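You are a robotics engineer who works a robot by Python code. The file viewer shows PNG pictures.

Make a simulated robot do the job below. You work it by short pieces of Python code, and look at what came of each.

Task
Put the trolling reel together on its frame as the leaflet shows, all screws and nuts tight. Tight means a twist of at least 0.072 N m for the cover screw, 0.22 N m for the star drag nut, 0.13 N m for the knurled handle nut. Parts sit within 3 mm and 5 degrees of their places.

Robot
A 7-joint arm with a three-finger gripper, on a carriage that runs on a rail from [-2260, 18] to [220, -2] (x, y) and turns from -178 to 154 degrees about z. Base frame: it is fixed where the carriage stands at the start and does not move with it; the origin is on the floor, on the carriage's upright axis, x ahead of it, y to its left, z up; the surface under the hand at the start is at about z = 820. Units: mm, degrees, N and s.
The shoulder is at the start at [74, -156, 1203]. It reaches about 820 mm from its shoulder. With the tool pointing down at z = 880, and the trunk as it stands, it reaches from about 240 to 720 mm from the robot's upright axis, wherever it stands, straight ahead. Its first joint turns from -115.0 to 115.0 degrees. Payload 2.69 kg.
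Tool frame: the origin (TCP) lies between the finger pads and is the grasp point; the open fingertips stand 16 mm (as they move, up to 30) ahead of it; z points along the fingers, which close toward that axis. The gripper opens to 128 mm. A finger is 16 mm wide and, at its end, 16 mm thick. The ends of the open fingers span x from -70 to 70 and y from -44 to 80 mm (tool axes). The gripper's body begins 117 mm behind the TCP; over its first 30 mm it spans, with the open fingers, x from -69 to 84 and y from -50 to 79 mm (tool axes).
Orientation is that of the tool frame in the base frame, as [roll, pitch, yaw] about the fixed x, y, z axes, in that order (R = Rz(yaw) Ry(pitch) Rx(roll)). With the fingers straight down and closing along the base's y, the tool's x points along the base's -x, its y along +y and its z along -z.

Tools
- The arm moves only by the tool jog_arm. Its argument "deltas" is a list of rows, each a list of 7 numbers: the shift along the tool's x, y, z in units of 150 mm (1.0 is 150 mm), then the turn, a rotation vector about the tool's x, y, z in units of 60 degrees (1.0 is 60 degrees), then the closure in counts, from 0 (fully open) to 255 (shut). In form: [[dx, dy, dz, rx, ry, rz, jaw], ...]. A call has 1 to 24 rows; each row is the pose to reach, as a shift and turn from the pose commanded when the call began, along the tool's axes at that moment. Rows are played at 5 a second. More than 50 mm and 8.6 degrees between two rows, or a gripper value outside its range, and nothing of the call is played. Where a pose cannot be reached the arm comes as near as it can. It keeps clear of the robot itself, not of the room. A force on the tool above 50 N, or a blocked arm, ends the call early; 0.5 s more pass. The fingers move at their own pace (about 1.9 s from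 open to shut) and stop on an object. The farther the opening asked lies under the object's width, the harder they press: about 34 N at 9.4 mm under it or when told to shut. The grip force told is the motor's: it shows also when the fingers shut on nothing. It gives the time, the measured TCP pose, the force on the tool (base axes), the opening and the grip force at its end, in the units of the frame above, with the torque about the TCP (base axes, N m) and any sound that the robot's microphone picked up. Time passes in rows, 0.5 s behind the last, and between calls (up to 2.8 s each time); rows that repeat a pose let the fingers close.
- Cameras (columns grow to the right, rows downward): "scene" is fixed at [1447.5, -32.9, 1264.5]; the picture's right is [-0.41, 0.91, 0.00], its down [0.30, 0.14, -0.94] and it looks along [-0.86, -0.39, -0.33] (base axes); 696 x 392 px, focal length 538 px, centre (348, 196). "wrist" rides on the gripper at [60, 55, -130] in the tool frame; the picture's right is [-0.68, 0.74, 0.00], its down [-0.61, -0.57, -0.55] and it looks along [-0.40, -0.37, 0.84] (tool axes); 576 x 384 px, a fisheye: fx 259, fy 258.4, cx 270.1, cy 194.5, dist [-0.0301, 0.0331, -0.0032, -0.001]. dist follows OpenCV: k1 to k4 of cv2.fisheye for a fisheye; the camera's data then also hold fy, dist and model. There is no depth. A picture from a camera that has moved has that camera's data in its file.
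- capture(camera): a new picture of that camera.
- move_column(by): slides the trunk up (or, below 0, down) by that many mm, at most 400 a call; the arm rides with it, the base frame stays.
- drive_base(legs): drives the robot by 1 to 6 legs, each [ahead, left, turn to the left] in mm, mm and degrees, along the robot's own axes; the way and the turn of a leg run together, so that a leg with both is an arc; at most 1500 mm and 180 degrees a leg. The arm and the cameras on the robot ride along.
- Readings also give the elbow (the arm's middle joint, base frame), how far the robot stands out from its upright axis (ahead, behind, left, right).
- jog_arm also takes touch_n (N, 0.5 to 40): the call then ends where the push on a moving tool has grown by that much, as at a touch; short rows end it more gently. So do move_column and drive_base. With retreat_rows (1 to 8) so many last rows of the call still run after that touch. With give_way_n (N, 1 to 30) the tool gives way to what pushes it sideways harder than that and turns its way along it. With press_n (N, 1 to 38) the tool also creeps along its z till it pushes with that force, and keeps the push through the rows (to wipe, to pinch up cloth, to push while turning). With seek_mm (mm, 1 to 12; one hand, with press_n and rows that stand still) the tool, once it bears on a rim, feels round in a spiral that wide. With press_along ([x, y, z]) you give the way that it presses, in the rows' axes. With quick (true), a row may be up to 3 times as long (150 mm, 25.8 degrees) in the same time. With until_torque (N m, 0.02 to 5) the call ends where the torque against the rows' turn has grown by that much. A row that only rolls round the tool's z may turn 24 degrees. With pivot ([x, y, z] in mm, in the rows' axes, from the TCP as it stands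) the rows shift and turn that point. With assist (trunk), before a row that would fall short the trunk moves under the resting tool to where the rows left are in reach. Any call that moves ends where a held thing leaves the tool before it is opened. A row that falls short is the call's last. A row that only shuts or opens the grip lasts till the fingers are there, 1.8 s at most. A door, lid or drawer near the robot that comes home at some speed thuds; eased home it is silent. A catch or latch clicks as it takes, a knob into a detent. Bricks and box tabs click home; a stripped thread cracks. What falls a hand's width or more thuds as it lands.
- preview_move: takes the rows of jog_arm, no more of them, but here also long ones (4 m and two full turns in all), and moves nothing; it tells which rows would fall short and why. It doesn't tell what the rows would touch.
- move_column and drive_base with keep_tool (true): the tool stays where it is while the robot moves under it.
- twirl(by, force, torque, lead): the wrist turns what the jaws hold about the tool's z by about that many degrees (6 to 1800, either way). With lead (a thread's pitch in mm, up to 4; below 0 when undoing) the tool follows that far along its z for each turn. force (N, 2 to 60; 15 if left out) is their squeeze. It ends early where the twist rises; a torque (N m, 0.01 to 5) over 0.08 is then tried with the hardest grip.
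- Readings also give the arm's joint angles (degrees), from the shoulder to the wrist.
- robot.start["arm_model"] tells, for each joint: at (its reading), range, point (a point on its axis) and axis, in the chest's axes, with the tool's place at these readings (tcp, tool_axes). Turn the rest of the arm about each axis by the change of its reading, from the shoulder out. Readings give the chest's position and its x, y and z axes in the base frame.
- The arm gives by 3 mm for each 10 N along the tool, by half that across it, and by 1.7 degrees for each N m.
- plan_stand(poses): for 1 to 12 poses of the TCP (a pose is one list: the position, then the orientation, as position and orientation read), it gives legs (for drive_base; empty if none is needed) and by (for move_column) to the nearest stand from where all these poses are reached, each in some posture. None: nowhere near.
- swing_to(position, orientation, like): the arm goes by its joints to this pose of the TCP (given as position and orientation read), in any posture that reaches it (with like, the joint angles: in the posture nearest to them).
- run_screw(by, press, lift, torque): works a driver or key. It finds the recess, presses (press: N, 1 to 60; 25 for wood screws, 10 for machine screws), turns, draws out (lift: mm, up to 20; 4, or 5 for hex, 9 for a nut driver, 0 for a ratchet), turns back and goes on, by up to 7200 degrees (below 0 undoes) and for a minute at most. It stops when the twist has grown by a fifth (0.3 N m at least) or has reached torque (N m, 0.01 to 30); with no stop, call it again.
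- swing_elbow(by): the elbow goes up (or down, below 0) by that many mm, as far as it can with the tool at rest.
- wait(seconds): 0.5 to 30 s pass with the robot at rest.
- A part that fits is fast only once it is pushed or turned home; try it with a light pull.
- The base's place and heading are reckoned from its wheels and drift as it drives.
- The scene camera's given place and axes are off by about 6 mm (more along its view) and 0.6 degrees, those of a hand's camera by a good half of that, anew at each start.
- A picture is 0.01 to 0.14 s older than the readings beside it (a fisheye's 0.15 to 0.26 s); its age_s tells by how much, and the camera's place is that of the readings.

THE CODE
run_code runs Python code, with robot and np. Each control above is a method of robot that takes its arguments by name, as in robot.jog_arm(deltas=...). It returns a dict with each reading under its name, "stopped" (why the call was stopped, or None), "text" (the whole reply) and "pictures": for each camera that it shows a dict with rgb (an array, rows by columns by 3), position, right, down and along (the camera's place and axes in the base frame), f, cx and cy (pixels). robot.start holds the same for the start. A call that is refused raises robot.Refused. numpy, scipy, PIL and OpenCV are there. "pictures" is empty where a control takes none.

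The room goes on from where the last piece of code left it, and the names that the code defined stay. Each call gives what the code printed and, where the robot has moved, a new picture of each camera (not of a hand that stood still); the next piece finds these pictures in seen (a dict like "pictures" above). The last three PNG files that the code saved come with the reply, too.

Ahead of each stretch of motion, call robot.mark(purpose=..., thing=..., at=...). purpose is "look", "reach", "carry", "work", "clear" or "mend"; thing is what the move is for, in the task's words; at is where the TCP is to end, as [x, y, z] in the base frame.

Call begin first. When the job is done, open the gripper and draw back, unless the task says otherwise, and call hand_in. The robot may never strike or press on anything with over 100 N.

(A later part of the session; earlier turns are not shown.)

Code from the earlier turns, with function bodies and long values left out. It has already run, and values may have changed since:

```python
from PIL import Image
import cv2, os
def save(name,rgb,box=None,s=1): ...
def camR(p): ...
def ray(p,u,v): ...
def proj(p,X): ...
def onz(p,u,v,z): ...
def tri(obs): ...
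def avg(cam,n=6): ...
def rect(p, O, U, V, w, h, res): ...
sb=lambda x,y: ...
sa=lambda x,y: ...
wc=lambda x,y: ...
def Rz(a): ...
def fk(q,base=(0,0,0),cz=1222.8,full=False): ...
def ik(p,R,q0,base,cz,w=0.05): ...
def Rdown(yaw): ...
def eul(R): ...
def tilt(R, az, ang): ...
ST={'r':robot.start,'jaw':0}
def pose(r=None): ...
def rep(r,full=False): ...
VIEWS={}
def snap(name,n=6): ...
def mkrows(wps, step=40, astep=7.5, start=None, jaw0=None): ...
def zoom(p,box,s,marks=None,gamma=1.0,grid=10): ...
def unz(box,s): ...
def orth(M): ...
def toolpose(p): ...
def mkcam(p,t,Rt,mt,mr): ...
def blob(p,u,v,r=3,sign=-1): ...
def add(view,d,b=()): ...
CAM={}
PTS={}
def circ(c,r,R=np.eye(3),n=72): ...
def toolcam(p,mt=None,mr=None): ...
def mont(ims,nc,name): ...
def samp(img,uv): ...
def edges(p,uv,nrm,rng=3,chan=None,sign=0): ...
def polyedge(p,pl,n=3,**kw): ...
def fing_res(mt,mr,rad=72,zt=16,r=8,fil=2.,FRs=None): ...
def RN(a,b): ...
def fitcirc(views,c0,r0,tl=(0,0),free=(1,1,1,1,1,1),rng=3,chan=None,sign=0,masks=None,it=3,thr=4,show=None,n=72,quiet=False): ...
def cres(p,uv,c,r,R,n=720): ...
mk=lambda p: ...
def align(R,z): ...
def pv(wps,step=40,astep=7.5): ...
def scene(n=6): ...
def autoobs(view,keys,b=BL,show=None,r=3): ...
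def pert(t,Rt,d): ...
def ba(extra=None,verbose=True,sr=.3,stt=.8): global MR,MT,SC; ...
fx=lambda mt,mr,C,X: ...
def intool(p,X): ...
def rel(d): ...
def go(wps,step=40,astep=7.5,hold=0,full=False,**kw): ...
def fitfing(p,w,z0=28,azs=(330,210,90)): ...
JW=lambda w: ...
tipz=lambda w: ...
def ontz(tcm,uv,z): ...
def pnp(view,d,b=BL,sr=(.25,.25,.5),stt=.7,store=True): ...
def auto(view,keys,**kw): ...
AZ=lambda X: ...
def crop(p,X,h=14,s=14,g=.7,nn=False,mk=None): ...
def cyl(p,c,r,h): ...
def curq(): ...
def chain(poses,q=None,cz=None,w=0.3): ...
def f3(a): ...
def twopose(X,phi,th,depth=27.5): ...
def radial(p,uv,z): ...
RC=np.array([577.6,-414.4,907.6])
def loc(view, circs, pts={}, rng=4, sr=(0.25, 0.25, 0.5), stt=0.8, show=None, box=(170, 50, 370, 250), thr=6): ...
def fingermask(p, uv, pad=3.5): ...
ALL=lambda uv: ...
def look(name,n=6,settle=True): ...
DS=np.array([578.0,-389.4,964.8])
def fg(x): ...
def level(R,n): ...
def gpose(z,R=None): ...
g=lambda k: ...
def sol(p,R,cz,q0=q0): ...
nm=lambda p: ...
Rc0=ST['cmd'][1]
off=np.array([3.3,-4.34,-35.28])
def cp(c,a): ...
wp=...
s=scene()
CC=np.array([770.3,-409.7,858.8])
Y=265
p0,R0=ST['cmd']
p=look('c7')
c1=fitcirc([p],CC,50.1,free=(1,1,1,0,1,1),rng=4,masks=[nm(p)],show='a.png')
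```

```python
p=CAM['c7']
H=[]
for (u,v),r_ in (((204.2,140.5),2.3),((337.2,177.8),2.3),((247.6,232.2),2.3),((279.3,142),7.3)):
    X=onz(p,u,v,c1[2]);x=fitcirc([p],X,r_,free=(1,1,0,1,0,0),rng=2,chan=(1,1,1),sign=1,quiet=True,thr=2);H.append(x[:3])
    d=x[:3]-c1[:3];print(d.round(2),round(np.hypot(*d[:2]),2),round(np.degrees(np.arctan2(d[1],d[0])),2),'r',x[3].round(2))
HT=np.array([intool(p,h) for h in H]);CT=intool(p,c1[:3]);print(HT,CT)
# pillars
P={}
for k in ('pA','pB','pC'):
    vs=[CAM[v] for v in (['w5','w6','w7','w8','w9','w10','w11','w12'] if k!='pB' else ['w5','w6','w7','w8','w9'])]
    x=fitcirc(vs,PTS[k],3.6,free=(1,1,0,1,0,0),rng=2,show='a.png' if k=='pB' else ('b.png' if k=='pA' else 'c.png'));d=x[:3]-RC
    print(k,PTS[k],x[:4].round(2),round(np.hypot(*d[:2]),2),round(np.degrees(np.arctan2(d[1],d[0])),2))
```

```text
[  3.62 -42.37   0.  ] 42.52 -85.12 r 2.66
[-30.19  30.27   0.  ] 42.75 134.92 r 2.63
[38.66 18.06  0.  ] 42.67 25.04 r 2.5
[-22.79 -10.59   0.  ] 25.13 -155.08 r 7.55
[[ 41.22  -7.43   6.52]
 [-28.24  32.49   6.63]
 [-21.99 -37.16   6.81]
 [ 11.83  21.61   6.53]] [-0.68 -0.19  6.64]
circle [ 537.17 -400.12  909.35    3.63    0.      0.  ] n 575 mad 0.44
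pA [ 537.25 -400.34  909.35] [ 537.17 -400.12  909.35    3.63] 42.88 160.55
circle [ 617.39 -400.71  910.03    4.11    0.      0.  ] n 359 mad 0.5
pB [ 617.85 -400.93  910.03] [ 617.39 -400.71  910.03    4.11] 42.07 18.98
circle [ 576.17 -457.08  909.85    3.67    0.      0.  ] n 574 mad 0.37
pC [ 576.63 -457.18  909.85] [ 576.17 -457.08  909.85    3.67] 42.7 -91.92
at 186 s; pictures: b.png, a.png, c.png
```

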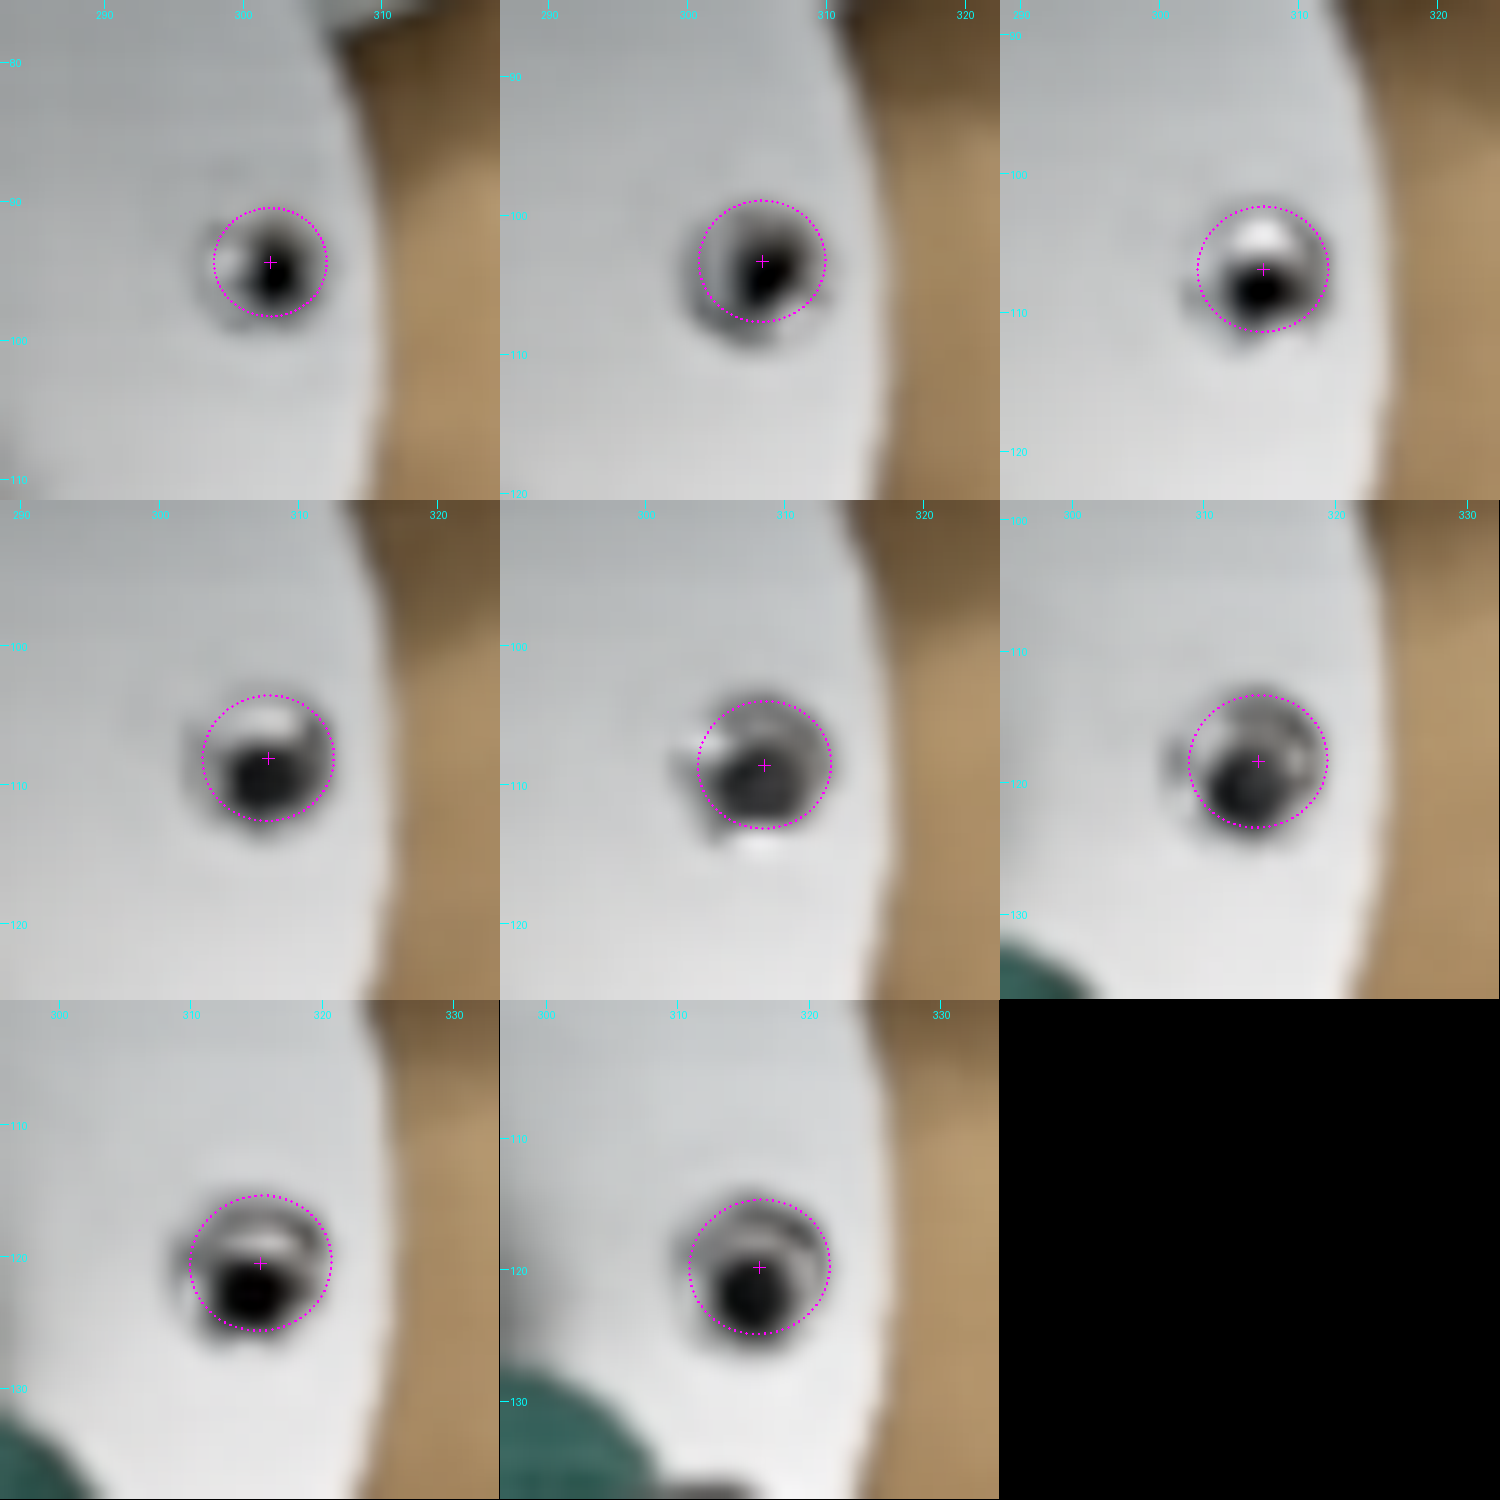

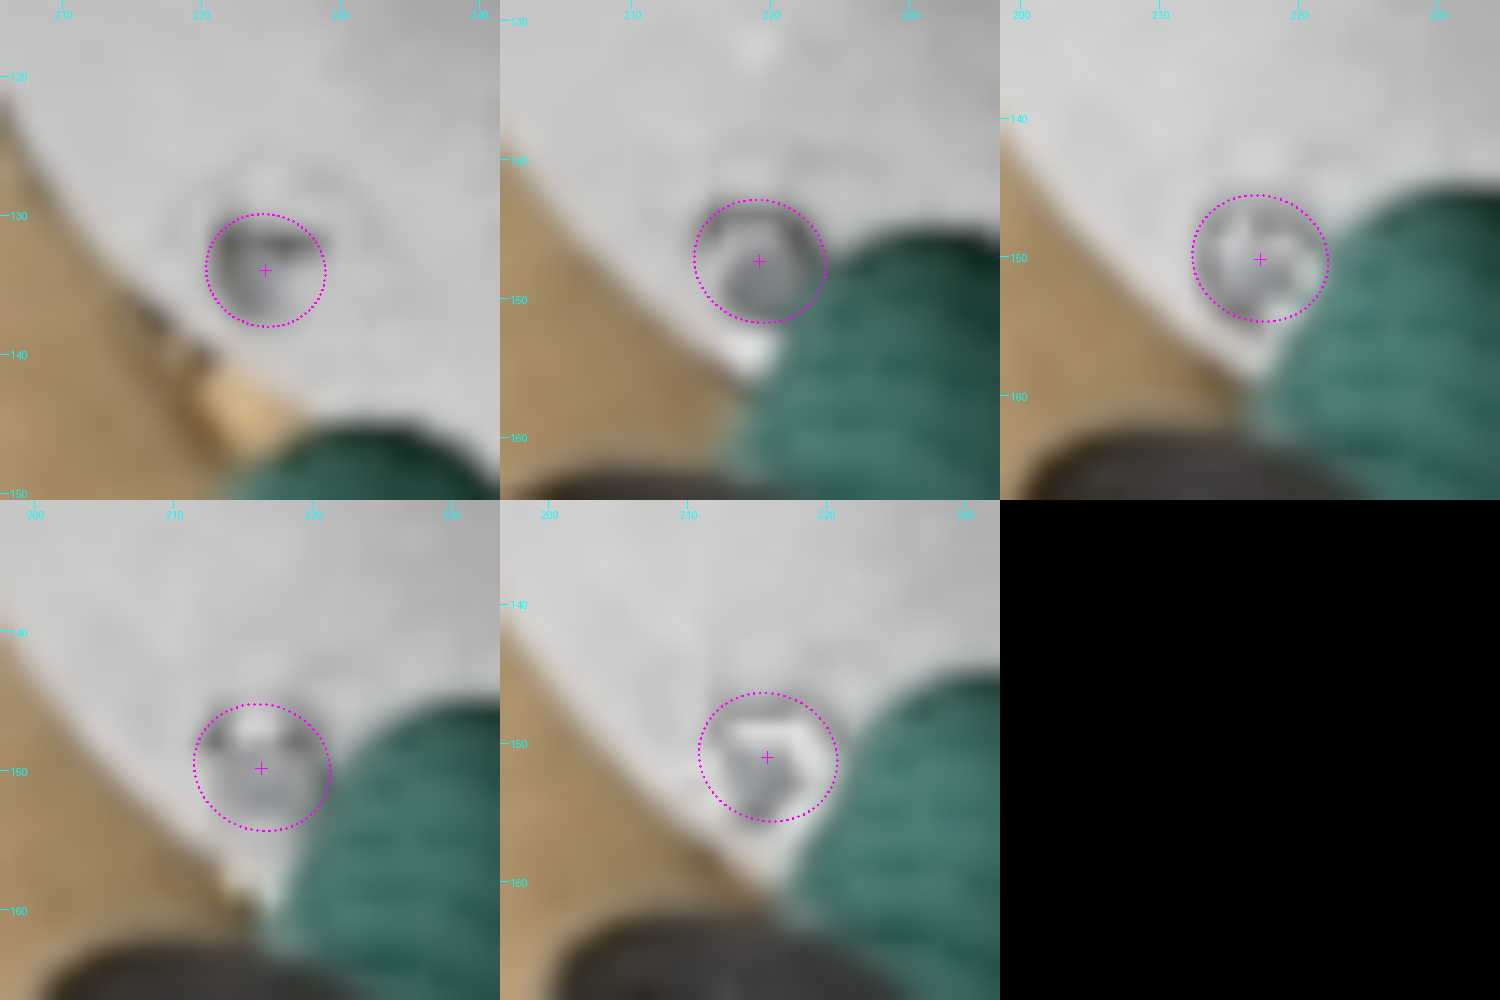

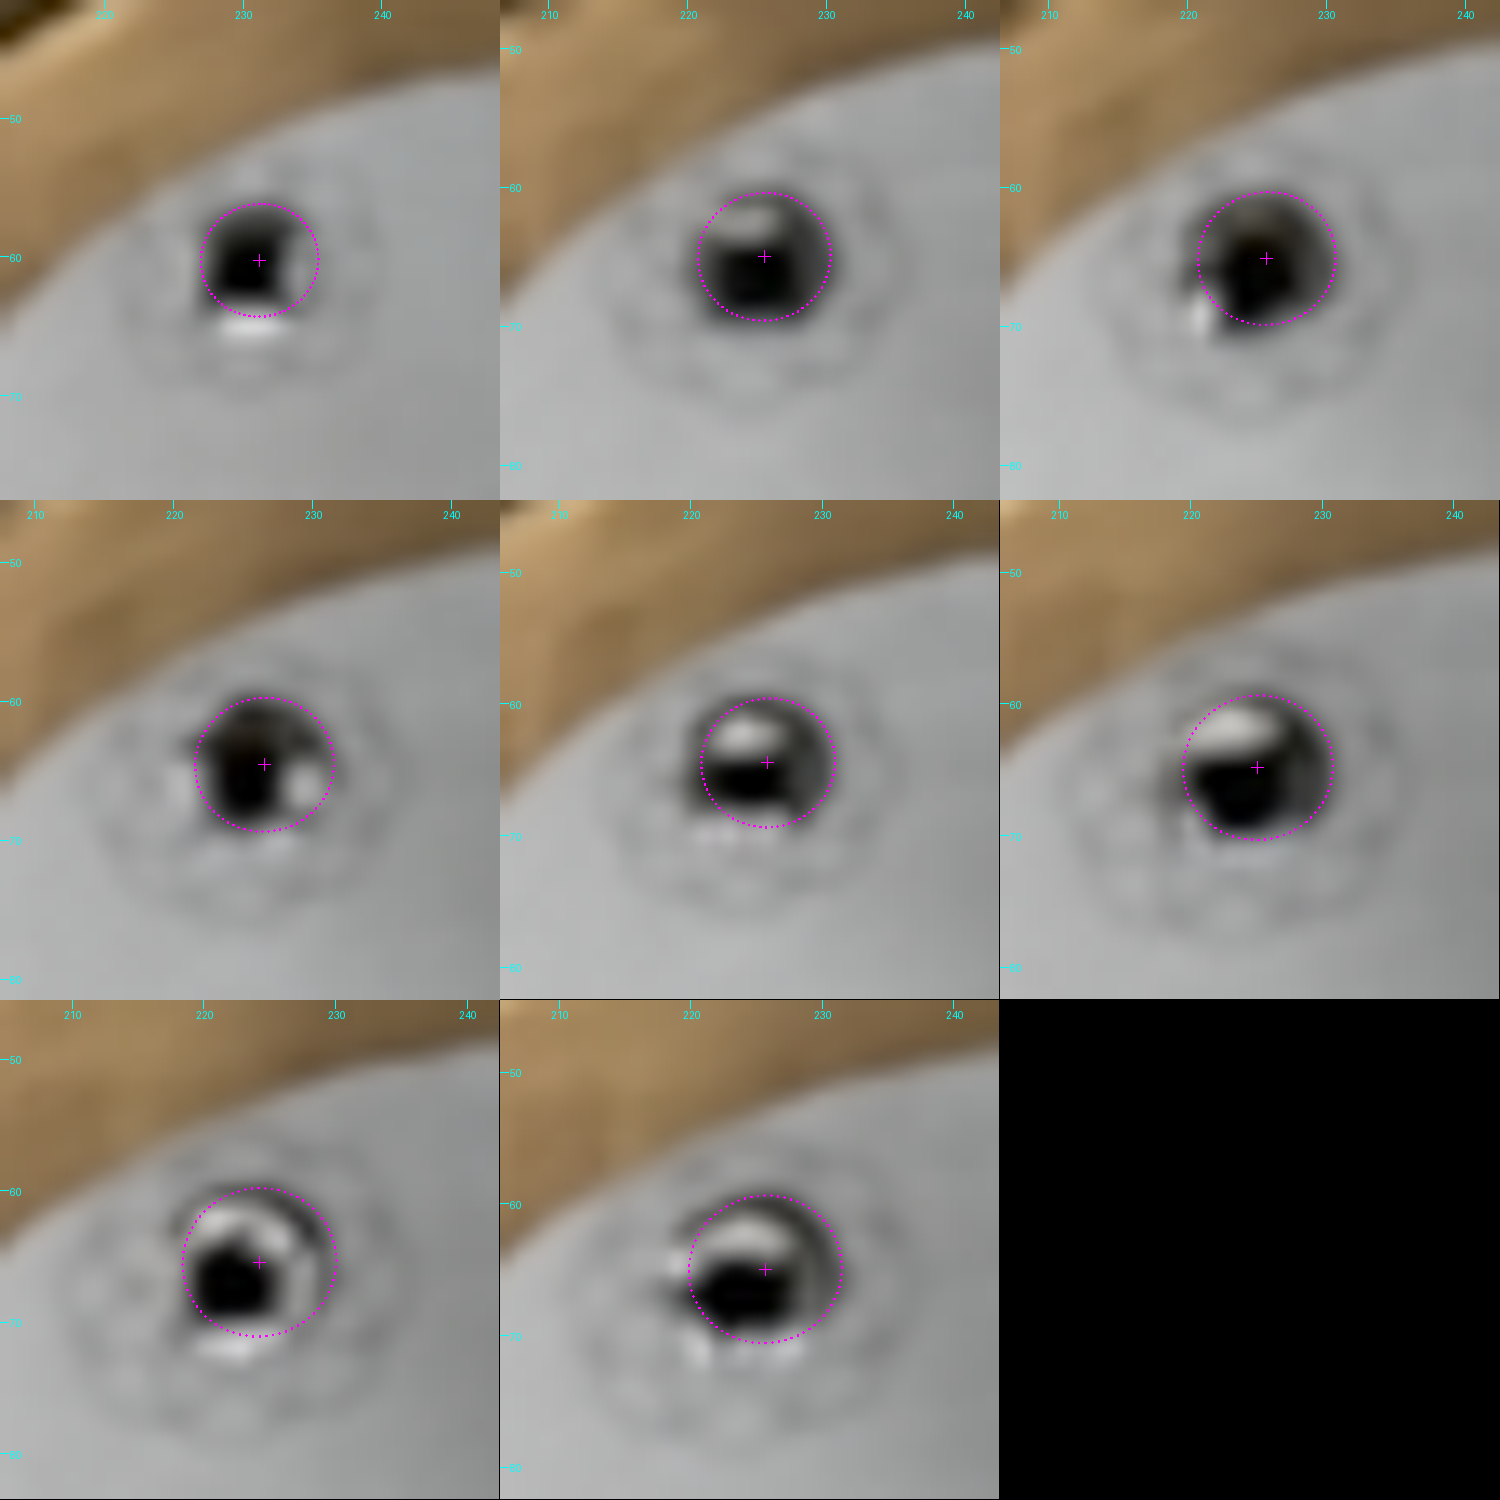

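```python
p=CAM['c7']
RC2=np.array([577.4,-414.5])
Yc=eul(p['Rtool'])[2]%360-115.7;print(Yc)
Rf=Rdown(Yc)
def cpose(z): return np.r_[RC2,z]-Rf@CT
p0,R0=ST['cmd']
ST['cmd']=(p['t'].copy(),R0)
p0=ST['cmd'][0]
wp=[(p0+[0,0,12],None,None,12),([757,-410,925],Rdown(250),None),([715,-412,985],Rdown(220),None),([650,-414,1008],Rdown(185),None),([590,-414.5,1006],Rdown(157),None),(cpose(995),Rf,None)]
pv(wp,astep=8)
robot.mark(purpose='carry',thing='cover',at=[577.4,-414.5,936])
r=go(wp,astep=8)
p=look('c8')
Image.fromarray(np.clip(p['rgb'],0,255).astype('uint8')).resize((1152,768),Image.BICUBIC).save('a.png')
s=scene();zoom(s,(300,140,400,250),8,[],.6).save('b.png')
```

```text
149.37527490008944
every row is in reach
pos [573.9, -411.3, 1002.1] ori [179.8, 0.1, 149.4] F [0.3, 0.5, -0.9] T [0.04, 0.01, 0.0] w 99.3 g 17.8 q [55.5, -49.7, 25.3, 95.4, -19.0, 69.7, -25.6] cz 1125.5 | stopped: None
   > joints allow a turn about the tool's z of: [200.0, -140.0]
   err [-3.   2.7  0.5] [ 0.12 -0.19  0.02]
at 190 s; pictures: scene, wrist, a.png, b.png
```

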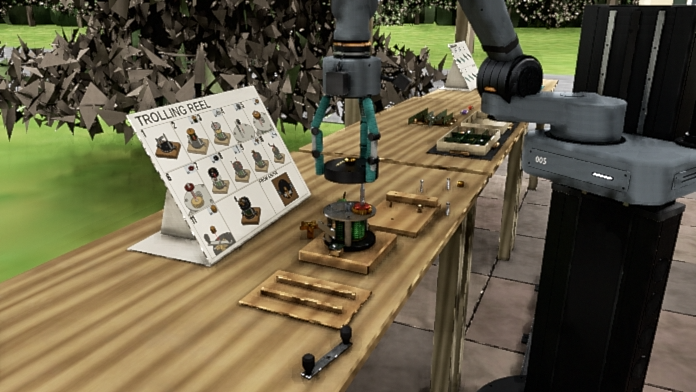

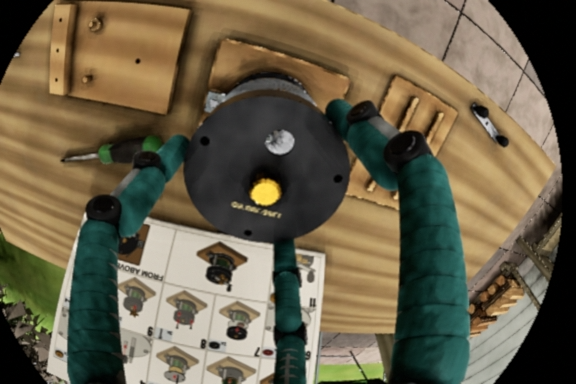

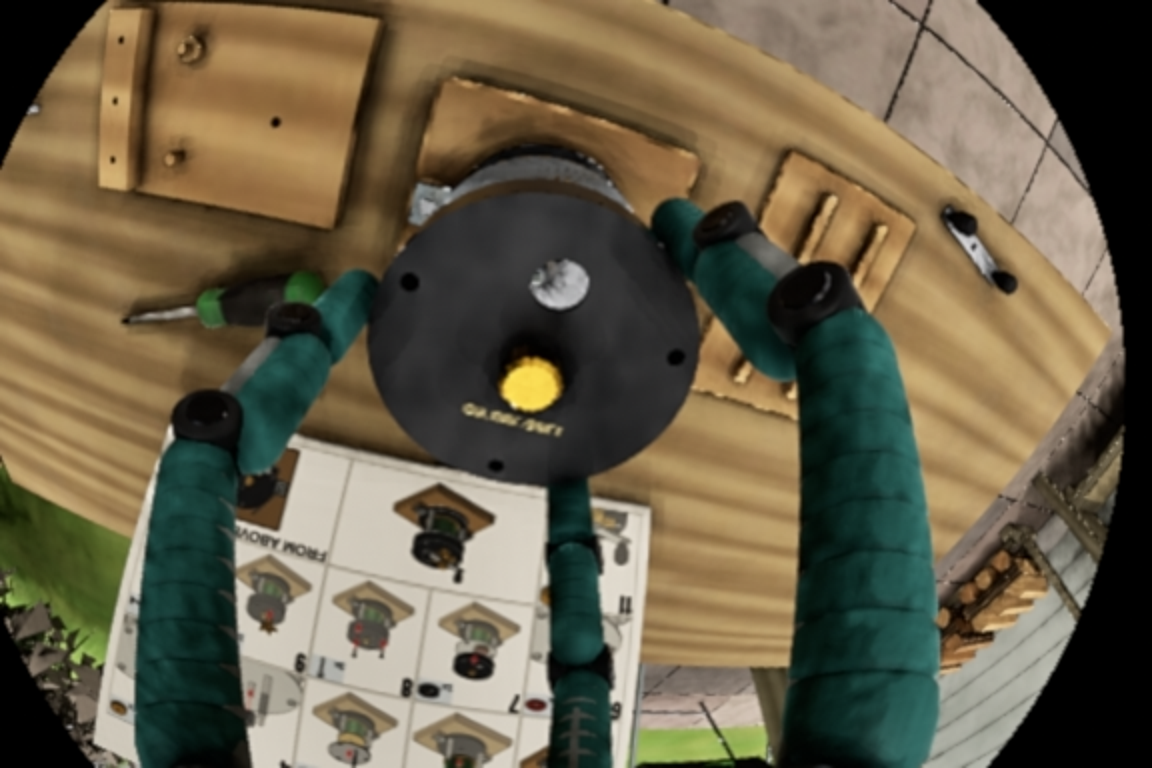

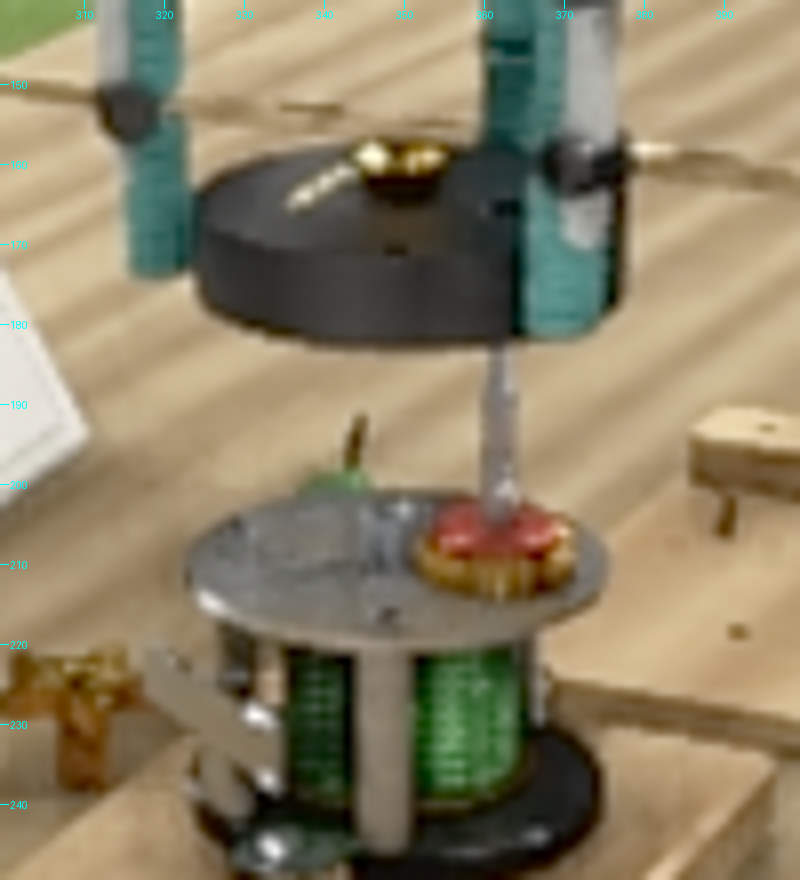

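```python
p=CAM['c8']
ks=['trayhole','blk1','blk2','blk3','stPP','stMM']
ims=[]
for k in ks:
    uv=proj(p,PTS[k]);u,v=uv.astype(int);print(k,PTS[k],uv);ims.append(zoom(p,(u-12,v-12,u+12,v+12),14,[uv],.8,grid=5))
mont(ims,3,'a.png')
zoom(p,(200,50,340,130),8,[proj(p,circ(RC,50.1,n=120)),proj(p,circ(p['t']+p['Rtool']@(CT+[0,0,22]),50.1,n=120))],.7).save('b.png')
```

```text
trayhole [ 407.24 -388.47  831.57] [138.35  61.65]
blk1 [ 286.55 -422.6   847.32] [56.67 80.14]
blk2 [ 286.89 -382.6   847.33] [58.04 50.71]
blk3 [ 287.64 -342.38  847.32] [61.32 20.09]
stPP [ 651.79 -346.1   839.89] [350.57  80.52]
stMM [ 501.86 -484.22  837.91] [194.82 150.66]
at 190 s; pictures: a.png, b.png
```

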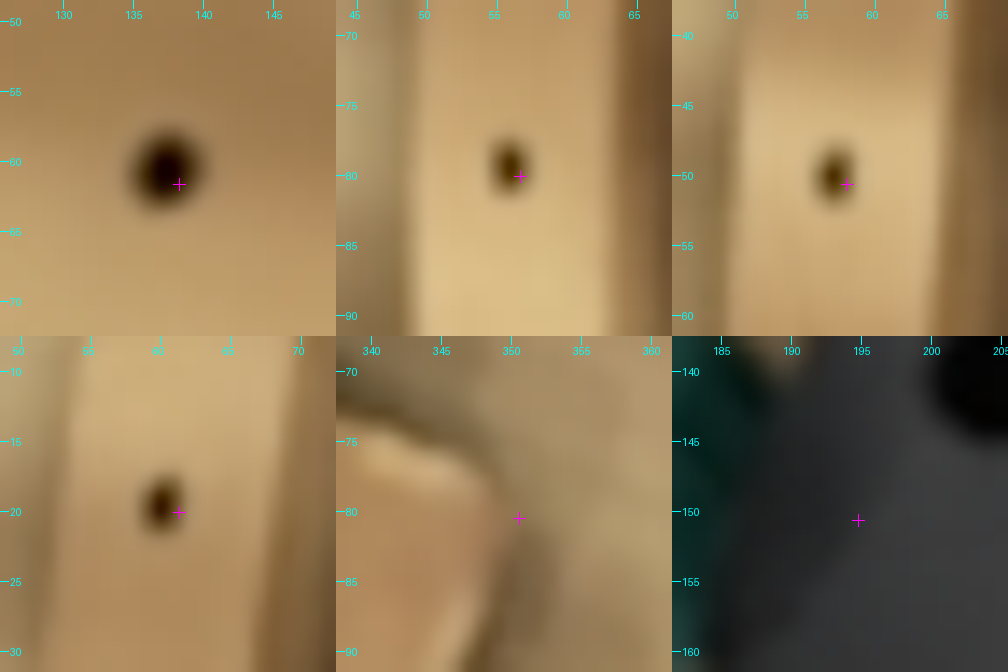

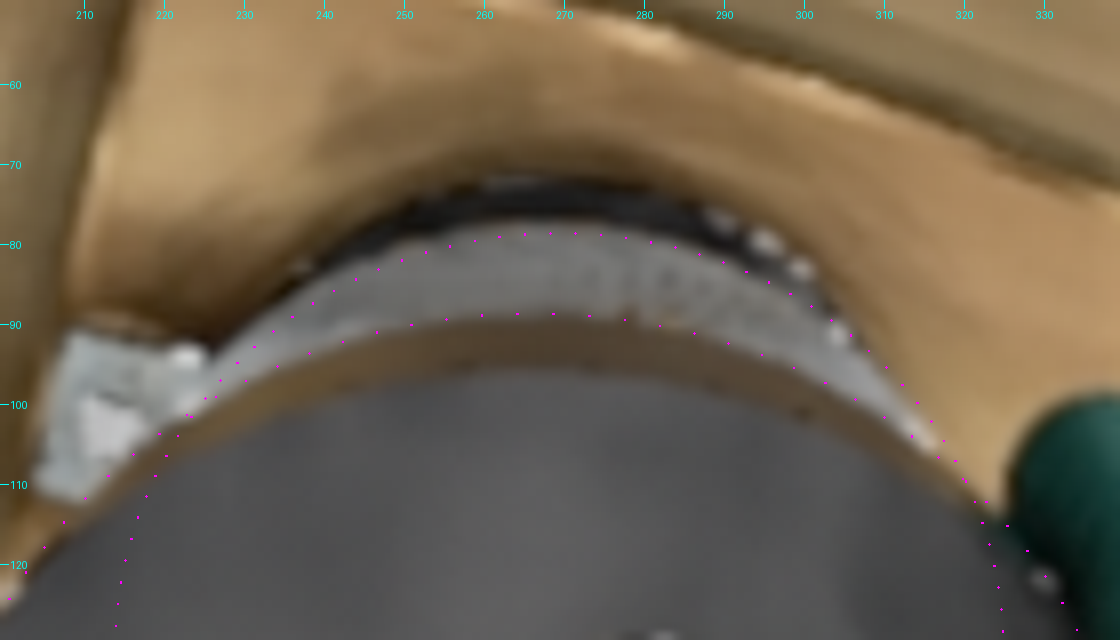

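```python
def covmask(p,m=2.5):
    t,R=p['t'],p['Rtool'];q=toolcam(VIEWS['c8'])
    hull=cv2.convexHull(np.vstack([proj(q,circ(CT+[0,0,d],50.1,n=90)) for d in (0,22)]).astype('float32'))
    return lambda e:np.array([cv2.pointPolygonTest(hull,(float(u),float(v)),True)<-m for u,v in e])
def loc2(view,keys,rim=True,show=None):
    p=CAM[view];pts={}
    for k in keys:
        uv=proj(p,PTS[k])
        if 8<uv[0]<568 and 6<uv[1]<378 and not fingermask(p,uv[None])[0]: pts[k]=(PTS[k],np.array(blob(VIEWS[view],*uv)),.4)
    return loc(view,[(RC,50.1,covmask(p))] if rim else [],pts,show=show,box=(190,50,350,150))
q=loc2('c8',['trayhole','blk1','blk2','blk3'],show='a.png')
def coverr(q):
    c=q['t']+q['Rtool']@CT;h=q['t']+HT@q['Rtool'].T
    az=[np.degrees(np.arctan2(*(x-c)[1::-1])) for x in h]
    print('cover centre',c.round(2),'need',(RC2-c[:2]).round(2),'az err',np.round([az[0]-159.2,az[1]-19.2,az[2]+90.8],2))
    return RC2-c[:2],c[2]
d,z=coverr(q)
```

```text
loc c8 true [ 576.23 -412.62 1002.9 ] [179.84   0.08 149.57] bias [ 1.83 -0.18  0.89] [-0.06 -0.12  0.07] edges [(25, np.float64(0.19))] {'trayhole': [-0.3, 0.3], 'blk1': [-0.2, 0.1], 'blk2': [-0.1, -0.0], 'blk3': [0.3, -0.1]}
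cover centre [ 576.74 -413.12  996.26] need [ 0.66 -1.38] az err [0.17 0.21 0.33]
at 190 s; pictures: a.png
```

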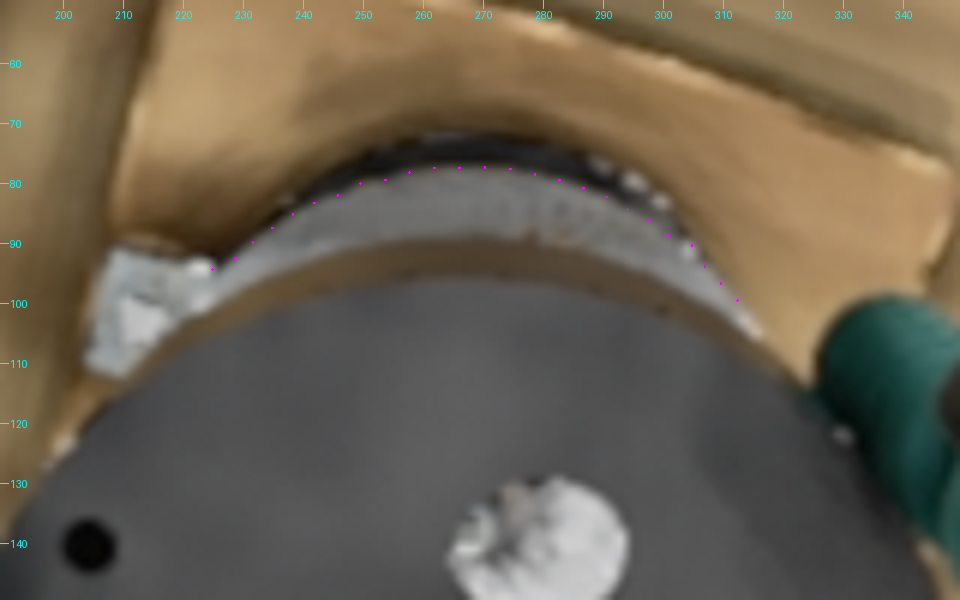

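```python
p0,R0=ST['cmd']
R1=Rz(-0.2)@R0
r=go([(p0+[*d,-14],R1,None,14),(p0+[*d,-58.5],R1,None,5)],touch_n=3)
p=look('c9')
q=loc2('c9',['trayhole','blk1','blk2','blk3'],rim=False)
d,z=coverr(q)
zoom(q,(170,60,370,260),5,[proj(q,DS),proj(q,circ(RC,50.1,n=120)),proj(q,circ([578,-389.4,z],4,n=30))],.7).save('a.png')
s=scene();zoom(s,(300,160,400,250),9,[],.6).save('b.png')
```

```text
pos [577.3, -415.2, 943.6] ori [179.9, -0.1, 149.5] F [-0.6, -0.4, -0.8] T [-0.01, -0.01, -0.01] w 99.3 g 17.6 q [59.5, -54.7, 32.8, 97.6, -15.4, 58.1, -21.1] cz 1126.3 | stopped: None
   > joints allow a turn about the tool's z of: [190.0, -150.0]
   err [-0.3  0.2  0.5] [0.14 0.04 0.32]
loc c9 true [ 577.16 -415.5   943.42] [179.91  -0.05 149.58] bias [ 0.47 -0.11 -0.03] [-0.01 -0.07  0.1 ] edges [] {'trayhole': [0.2, 0.0], 'blk1': [-0.1, -0.1], 'blk2': [0.0, -0.2], 'blk3': [-0.2, 0.2]}
cover centre [ 577.64 -415.99  936.79] need [-0.24  1.49] az err [0.19 0.23 0.35]
at 193 s; pictures: scene, wrist, a.png, b.png
```

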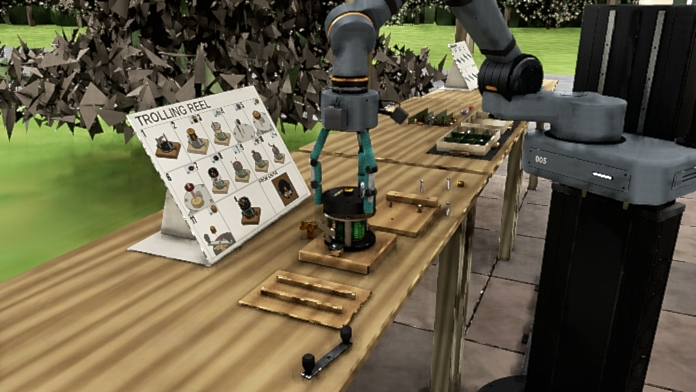

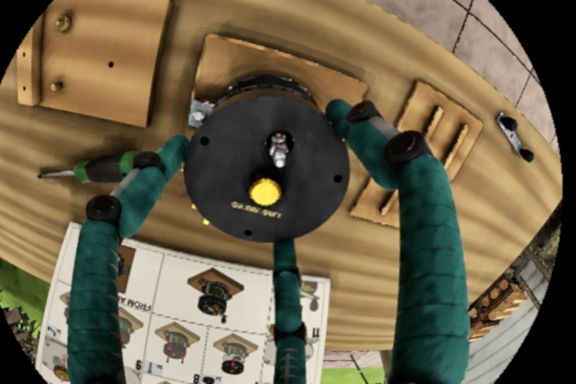

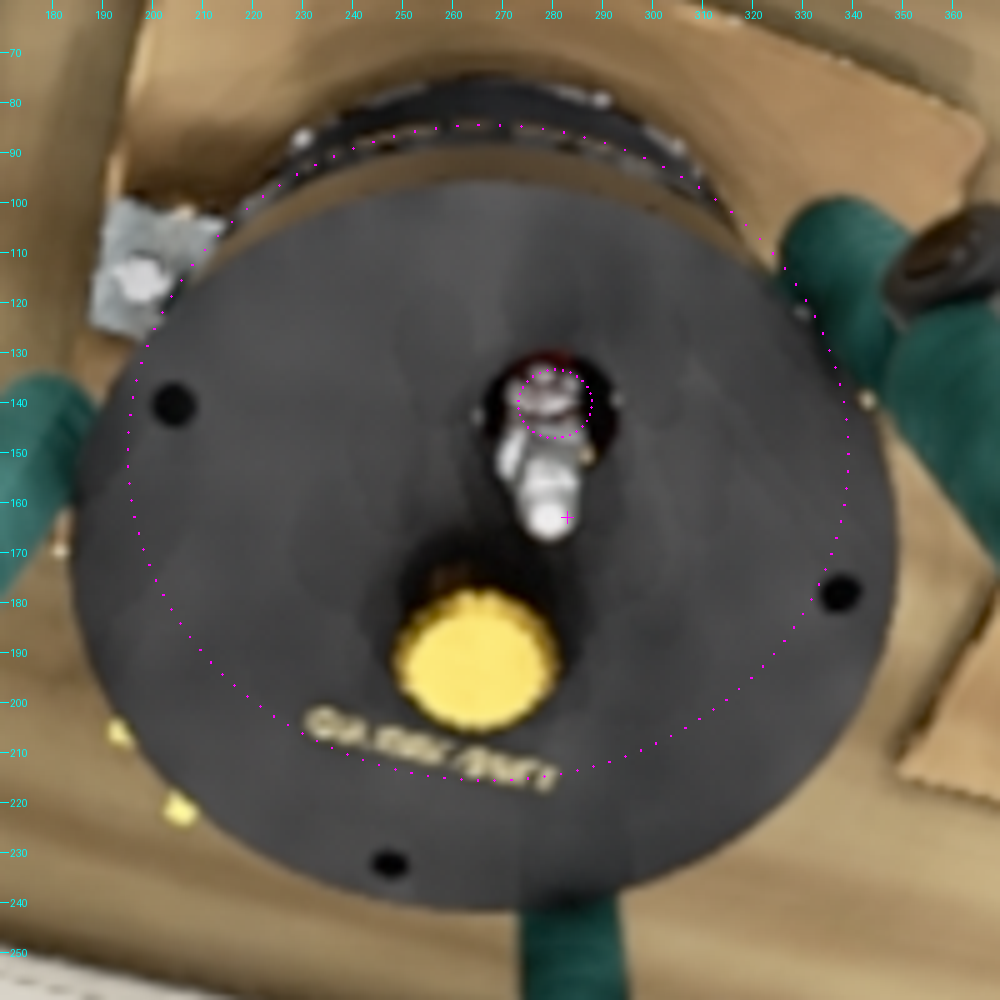

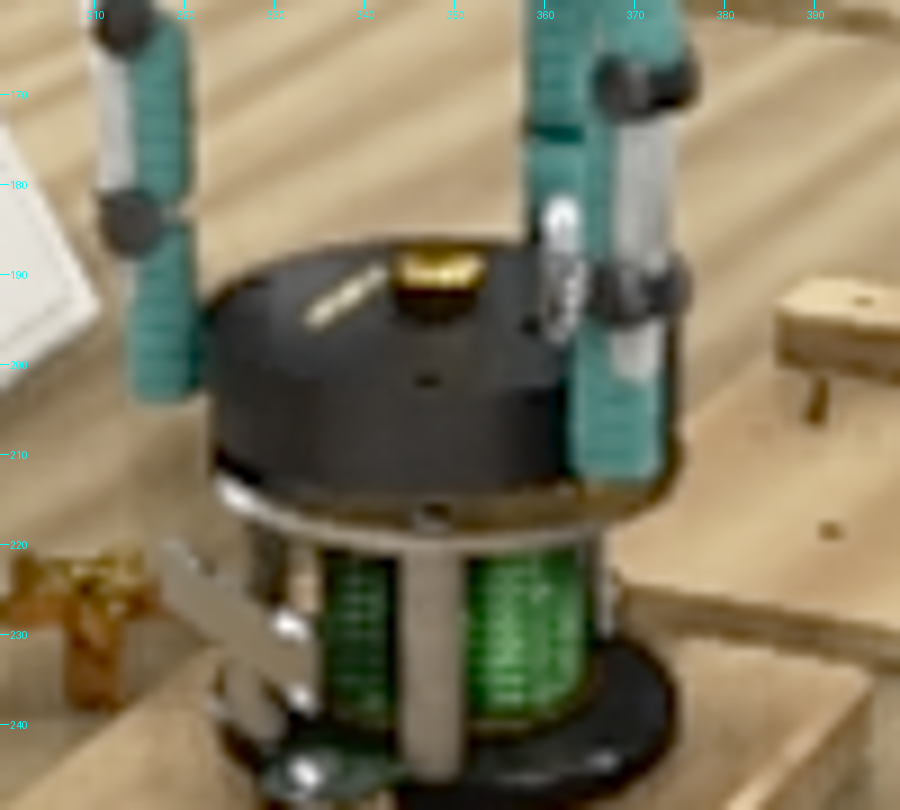

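```python
q=CAM['c9'];S9=s
# scene: cover top rim and plate rim
cs=fitcirc([S9],[577.6,-416,936.8],50.1,free=(1,1,0,0,0,0),rng=1.5,masks=[lambda e,a:(e[:,0]<357)&~((e[:,0]>341)&(e[:,0]<355)&(e[:,1]<192))&(e[:,0]>323)],show='c.png')
print(proj(S9,[577.6,-416,936.8]),proj(S9,cs[:3]),proj(S9,RC),proj(S9,PTS['pB']),proj(S9,q['t']+q['Rtool']@HT[1]),blob(S9,347,201.8))
obs=[(CAM['w9'],264.7,175.6),(CAM['w12'],265.8,199.6),(CAM['w11'],264.0,200.3),(CAM['w10'],263.8,195.3),(q,279.2,163.2),(S9,362,182.3)]
print(tri(obs));print(tri(obs[:4]+obs[5:]))
zoom(q,(250,115,310,175),15,[proj(q,DS)],.8).save('a.png')
zoom(q,(190,65,340,135),9,[proj(q,circ(RC,50.1,n=90))],.5).save('b.png')
```

```text
circle [ 574.85 -415.83  936.8    50.1     0.      0.  ] n 22 mad 0.14
[348.57 194.49] [349.26 194.06] [349.29 209.33] [347.08 216.42] [346.67 202.37] (np.float64(347.0106157112527), np.float64(201.97133757961782))
(array([ 577.49, -389.59,  964.66]), [array([0.5, 0.3]), array([ 0.1, -1. ]), array([ 0.2, -0.3]), array([ 0.6, -0.5]), array([ 2.5, -0.3]), array([-0.1, -0.3])])
(array([ 577.85, -389.26,  964.31]), [array([0.2, 0.6]), array([-0.3, -0.7]), array([-0.2,  0. ]), array([ 0.2, -0.1]), array([ 0., -0.])])
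at 193 s; pictures: c.png, a.png, b.png
```

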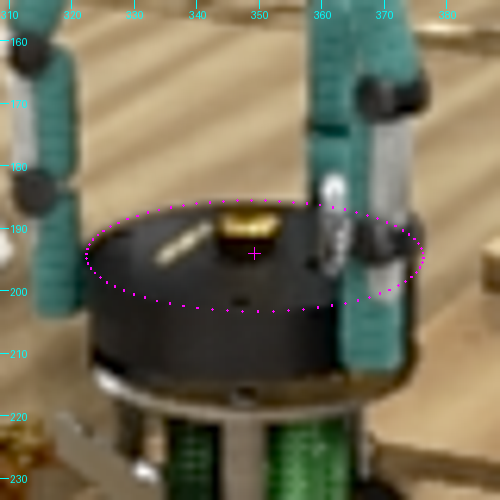

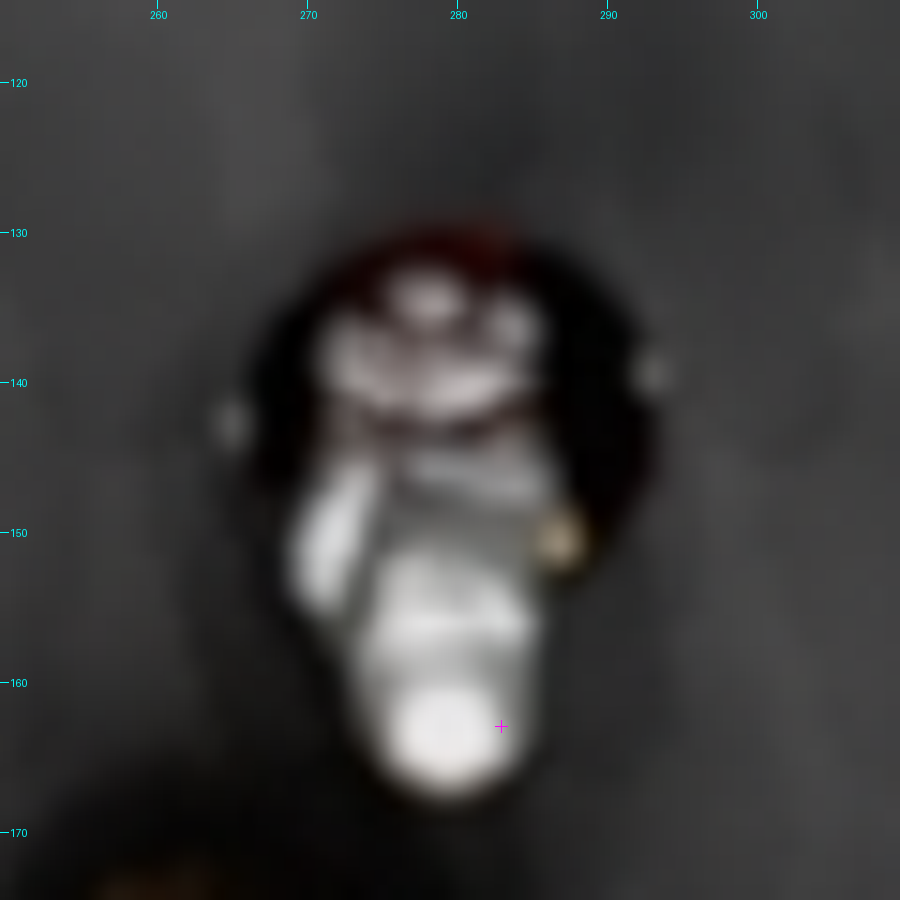

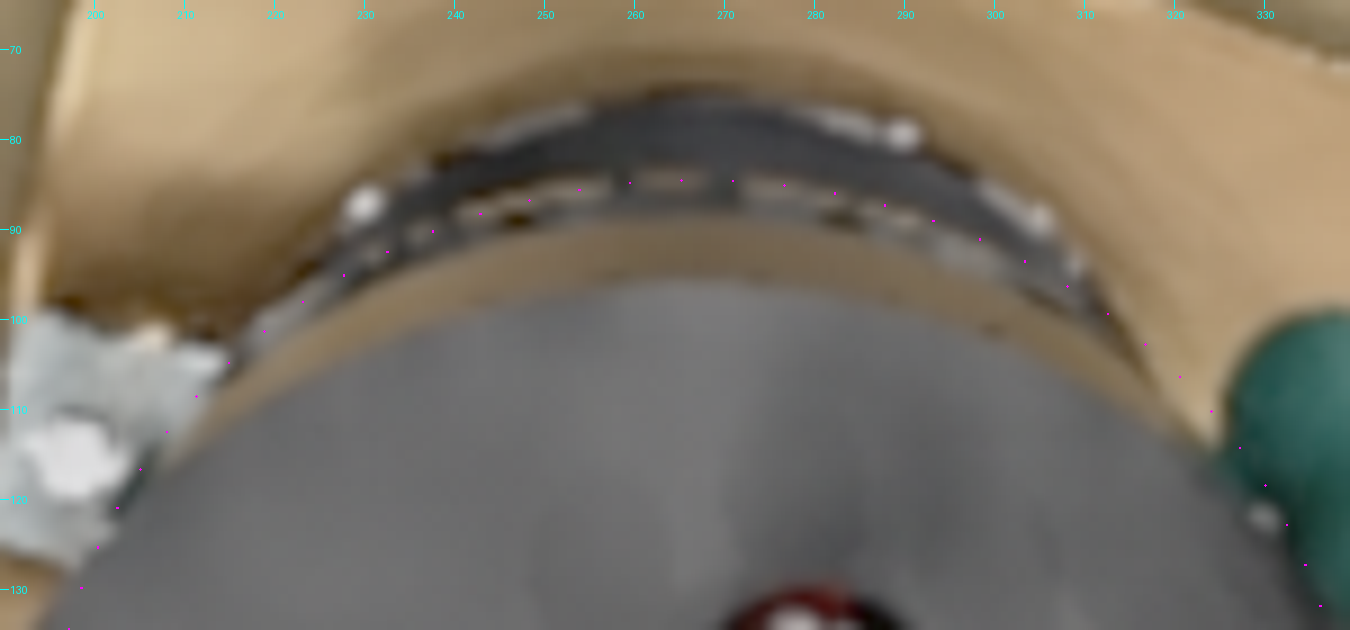

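```python
p0,R0=ST['cmd']
R1=Rz(-0.25)@R0
r=go([(p0+[-1.1,.9,-2],R1,None),(p0+[-1.1,.9,-11],R1,None,1.5)],touch_n=3)
def covlook(n):
    global s
    p=look(n);print(ST['r']['mean force'])
    q=loc2(n,['trayhole','blk1','blk2','blk3'],rim=False)
    d,z=coverr(q)
    zoom(q,(170,60,370,260),5,[proj(q,DS),proj(q,circ(RC,50.1,n=120)),proj(q,circ([577.7,-389.4,z],4,n=30))],.6).save('a.png')
    s=scene();zoom(s,(300,160,400,250),9,[],.6).save('b.png')
    return q
q=covlook('c10')
```

```text
pos [576.1, -414.6, 936.1] ori [-179.9, 0.1, 149.0] F [-0.4, 0.7, 0.8] T [-0.04, -0.02, 0.04] w 99.3 g 17.8 q [59.8, -55.3, 33.5, 98.8, -14.9, 55.5, -19.4] cz 1126.2 | stopped: stopped in row 7: the force on the tool changed by as much as was asked; the commanded pose now lies on the row's line, as far along as the tool got
   > joints allow a turn about the tool's z of: [190.0, -150.0]
   > stopped in row 7: the force on the tool changed by as much as was asked; the commanded pose now lies on the row's line, as far along as the tool got
   err [-0.4 -0.1  0. ] [-0.14 -0.03  0.07]
[0.11, -0.24, -0.2]
loc c10 true [ 576.34 -414.48  936.3 ] [179.93   0.27 149.12] bias [ 1.19  0.43 -0.23] [ 0.1  -0.24  0.14] edges [] {'trayhole': [0.3, -0.0], 'blk1': [0.0, -0.2], 'blk2': [0.1, -0.2], 'blk3': [-0.5, 1.3]}
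cover centre [ 576.85 -415.    929.66] need [0.55 0.5 ] az err [-0.28 -0.24 -0.12]
at 196 s; pictures: scene, wrist, a.png, b.png
```

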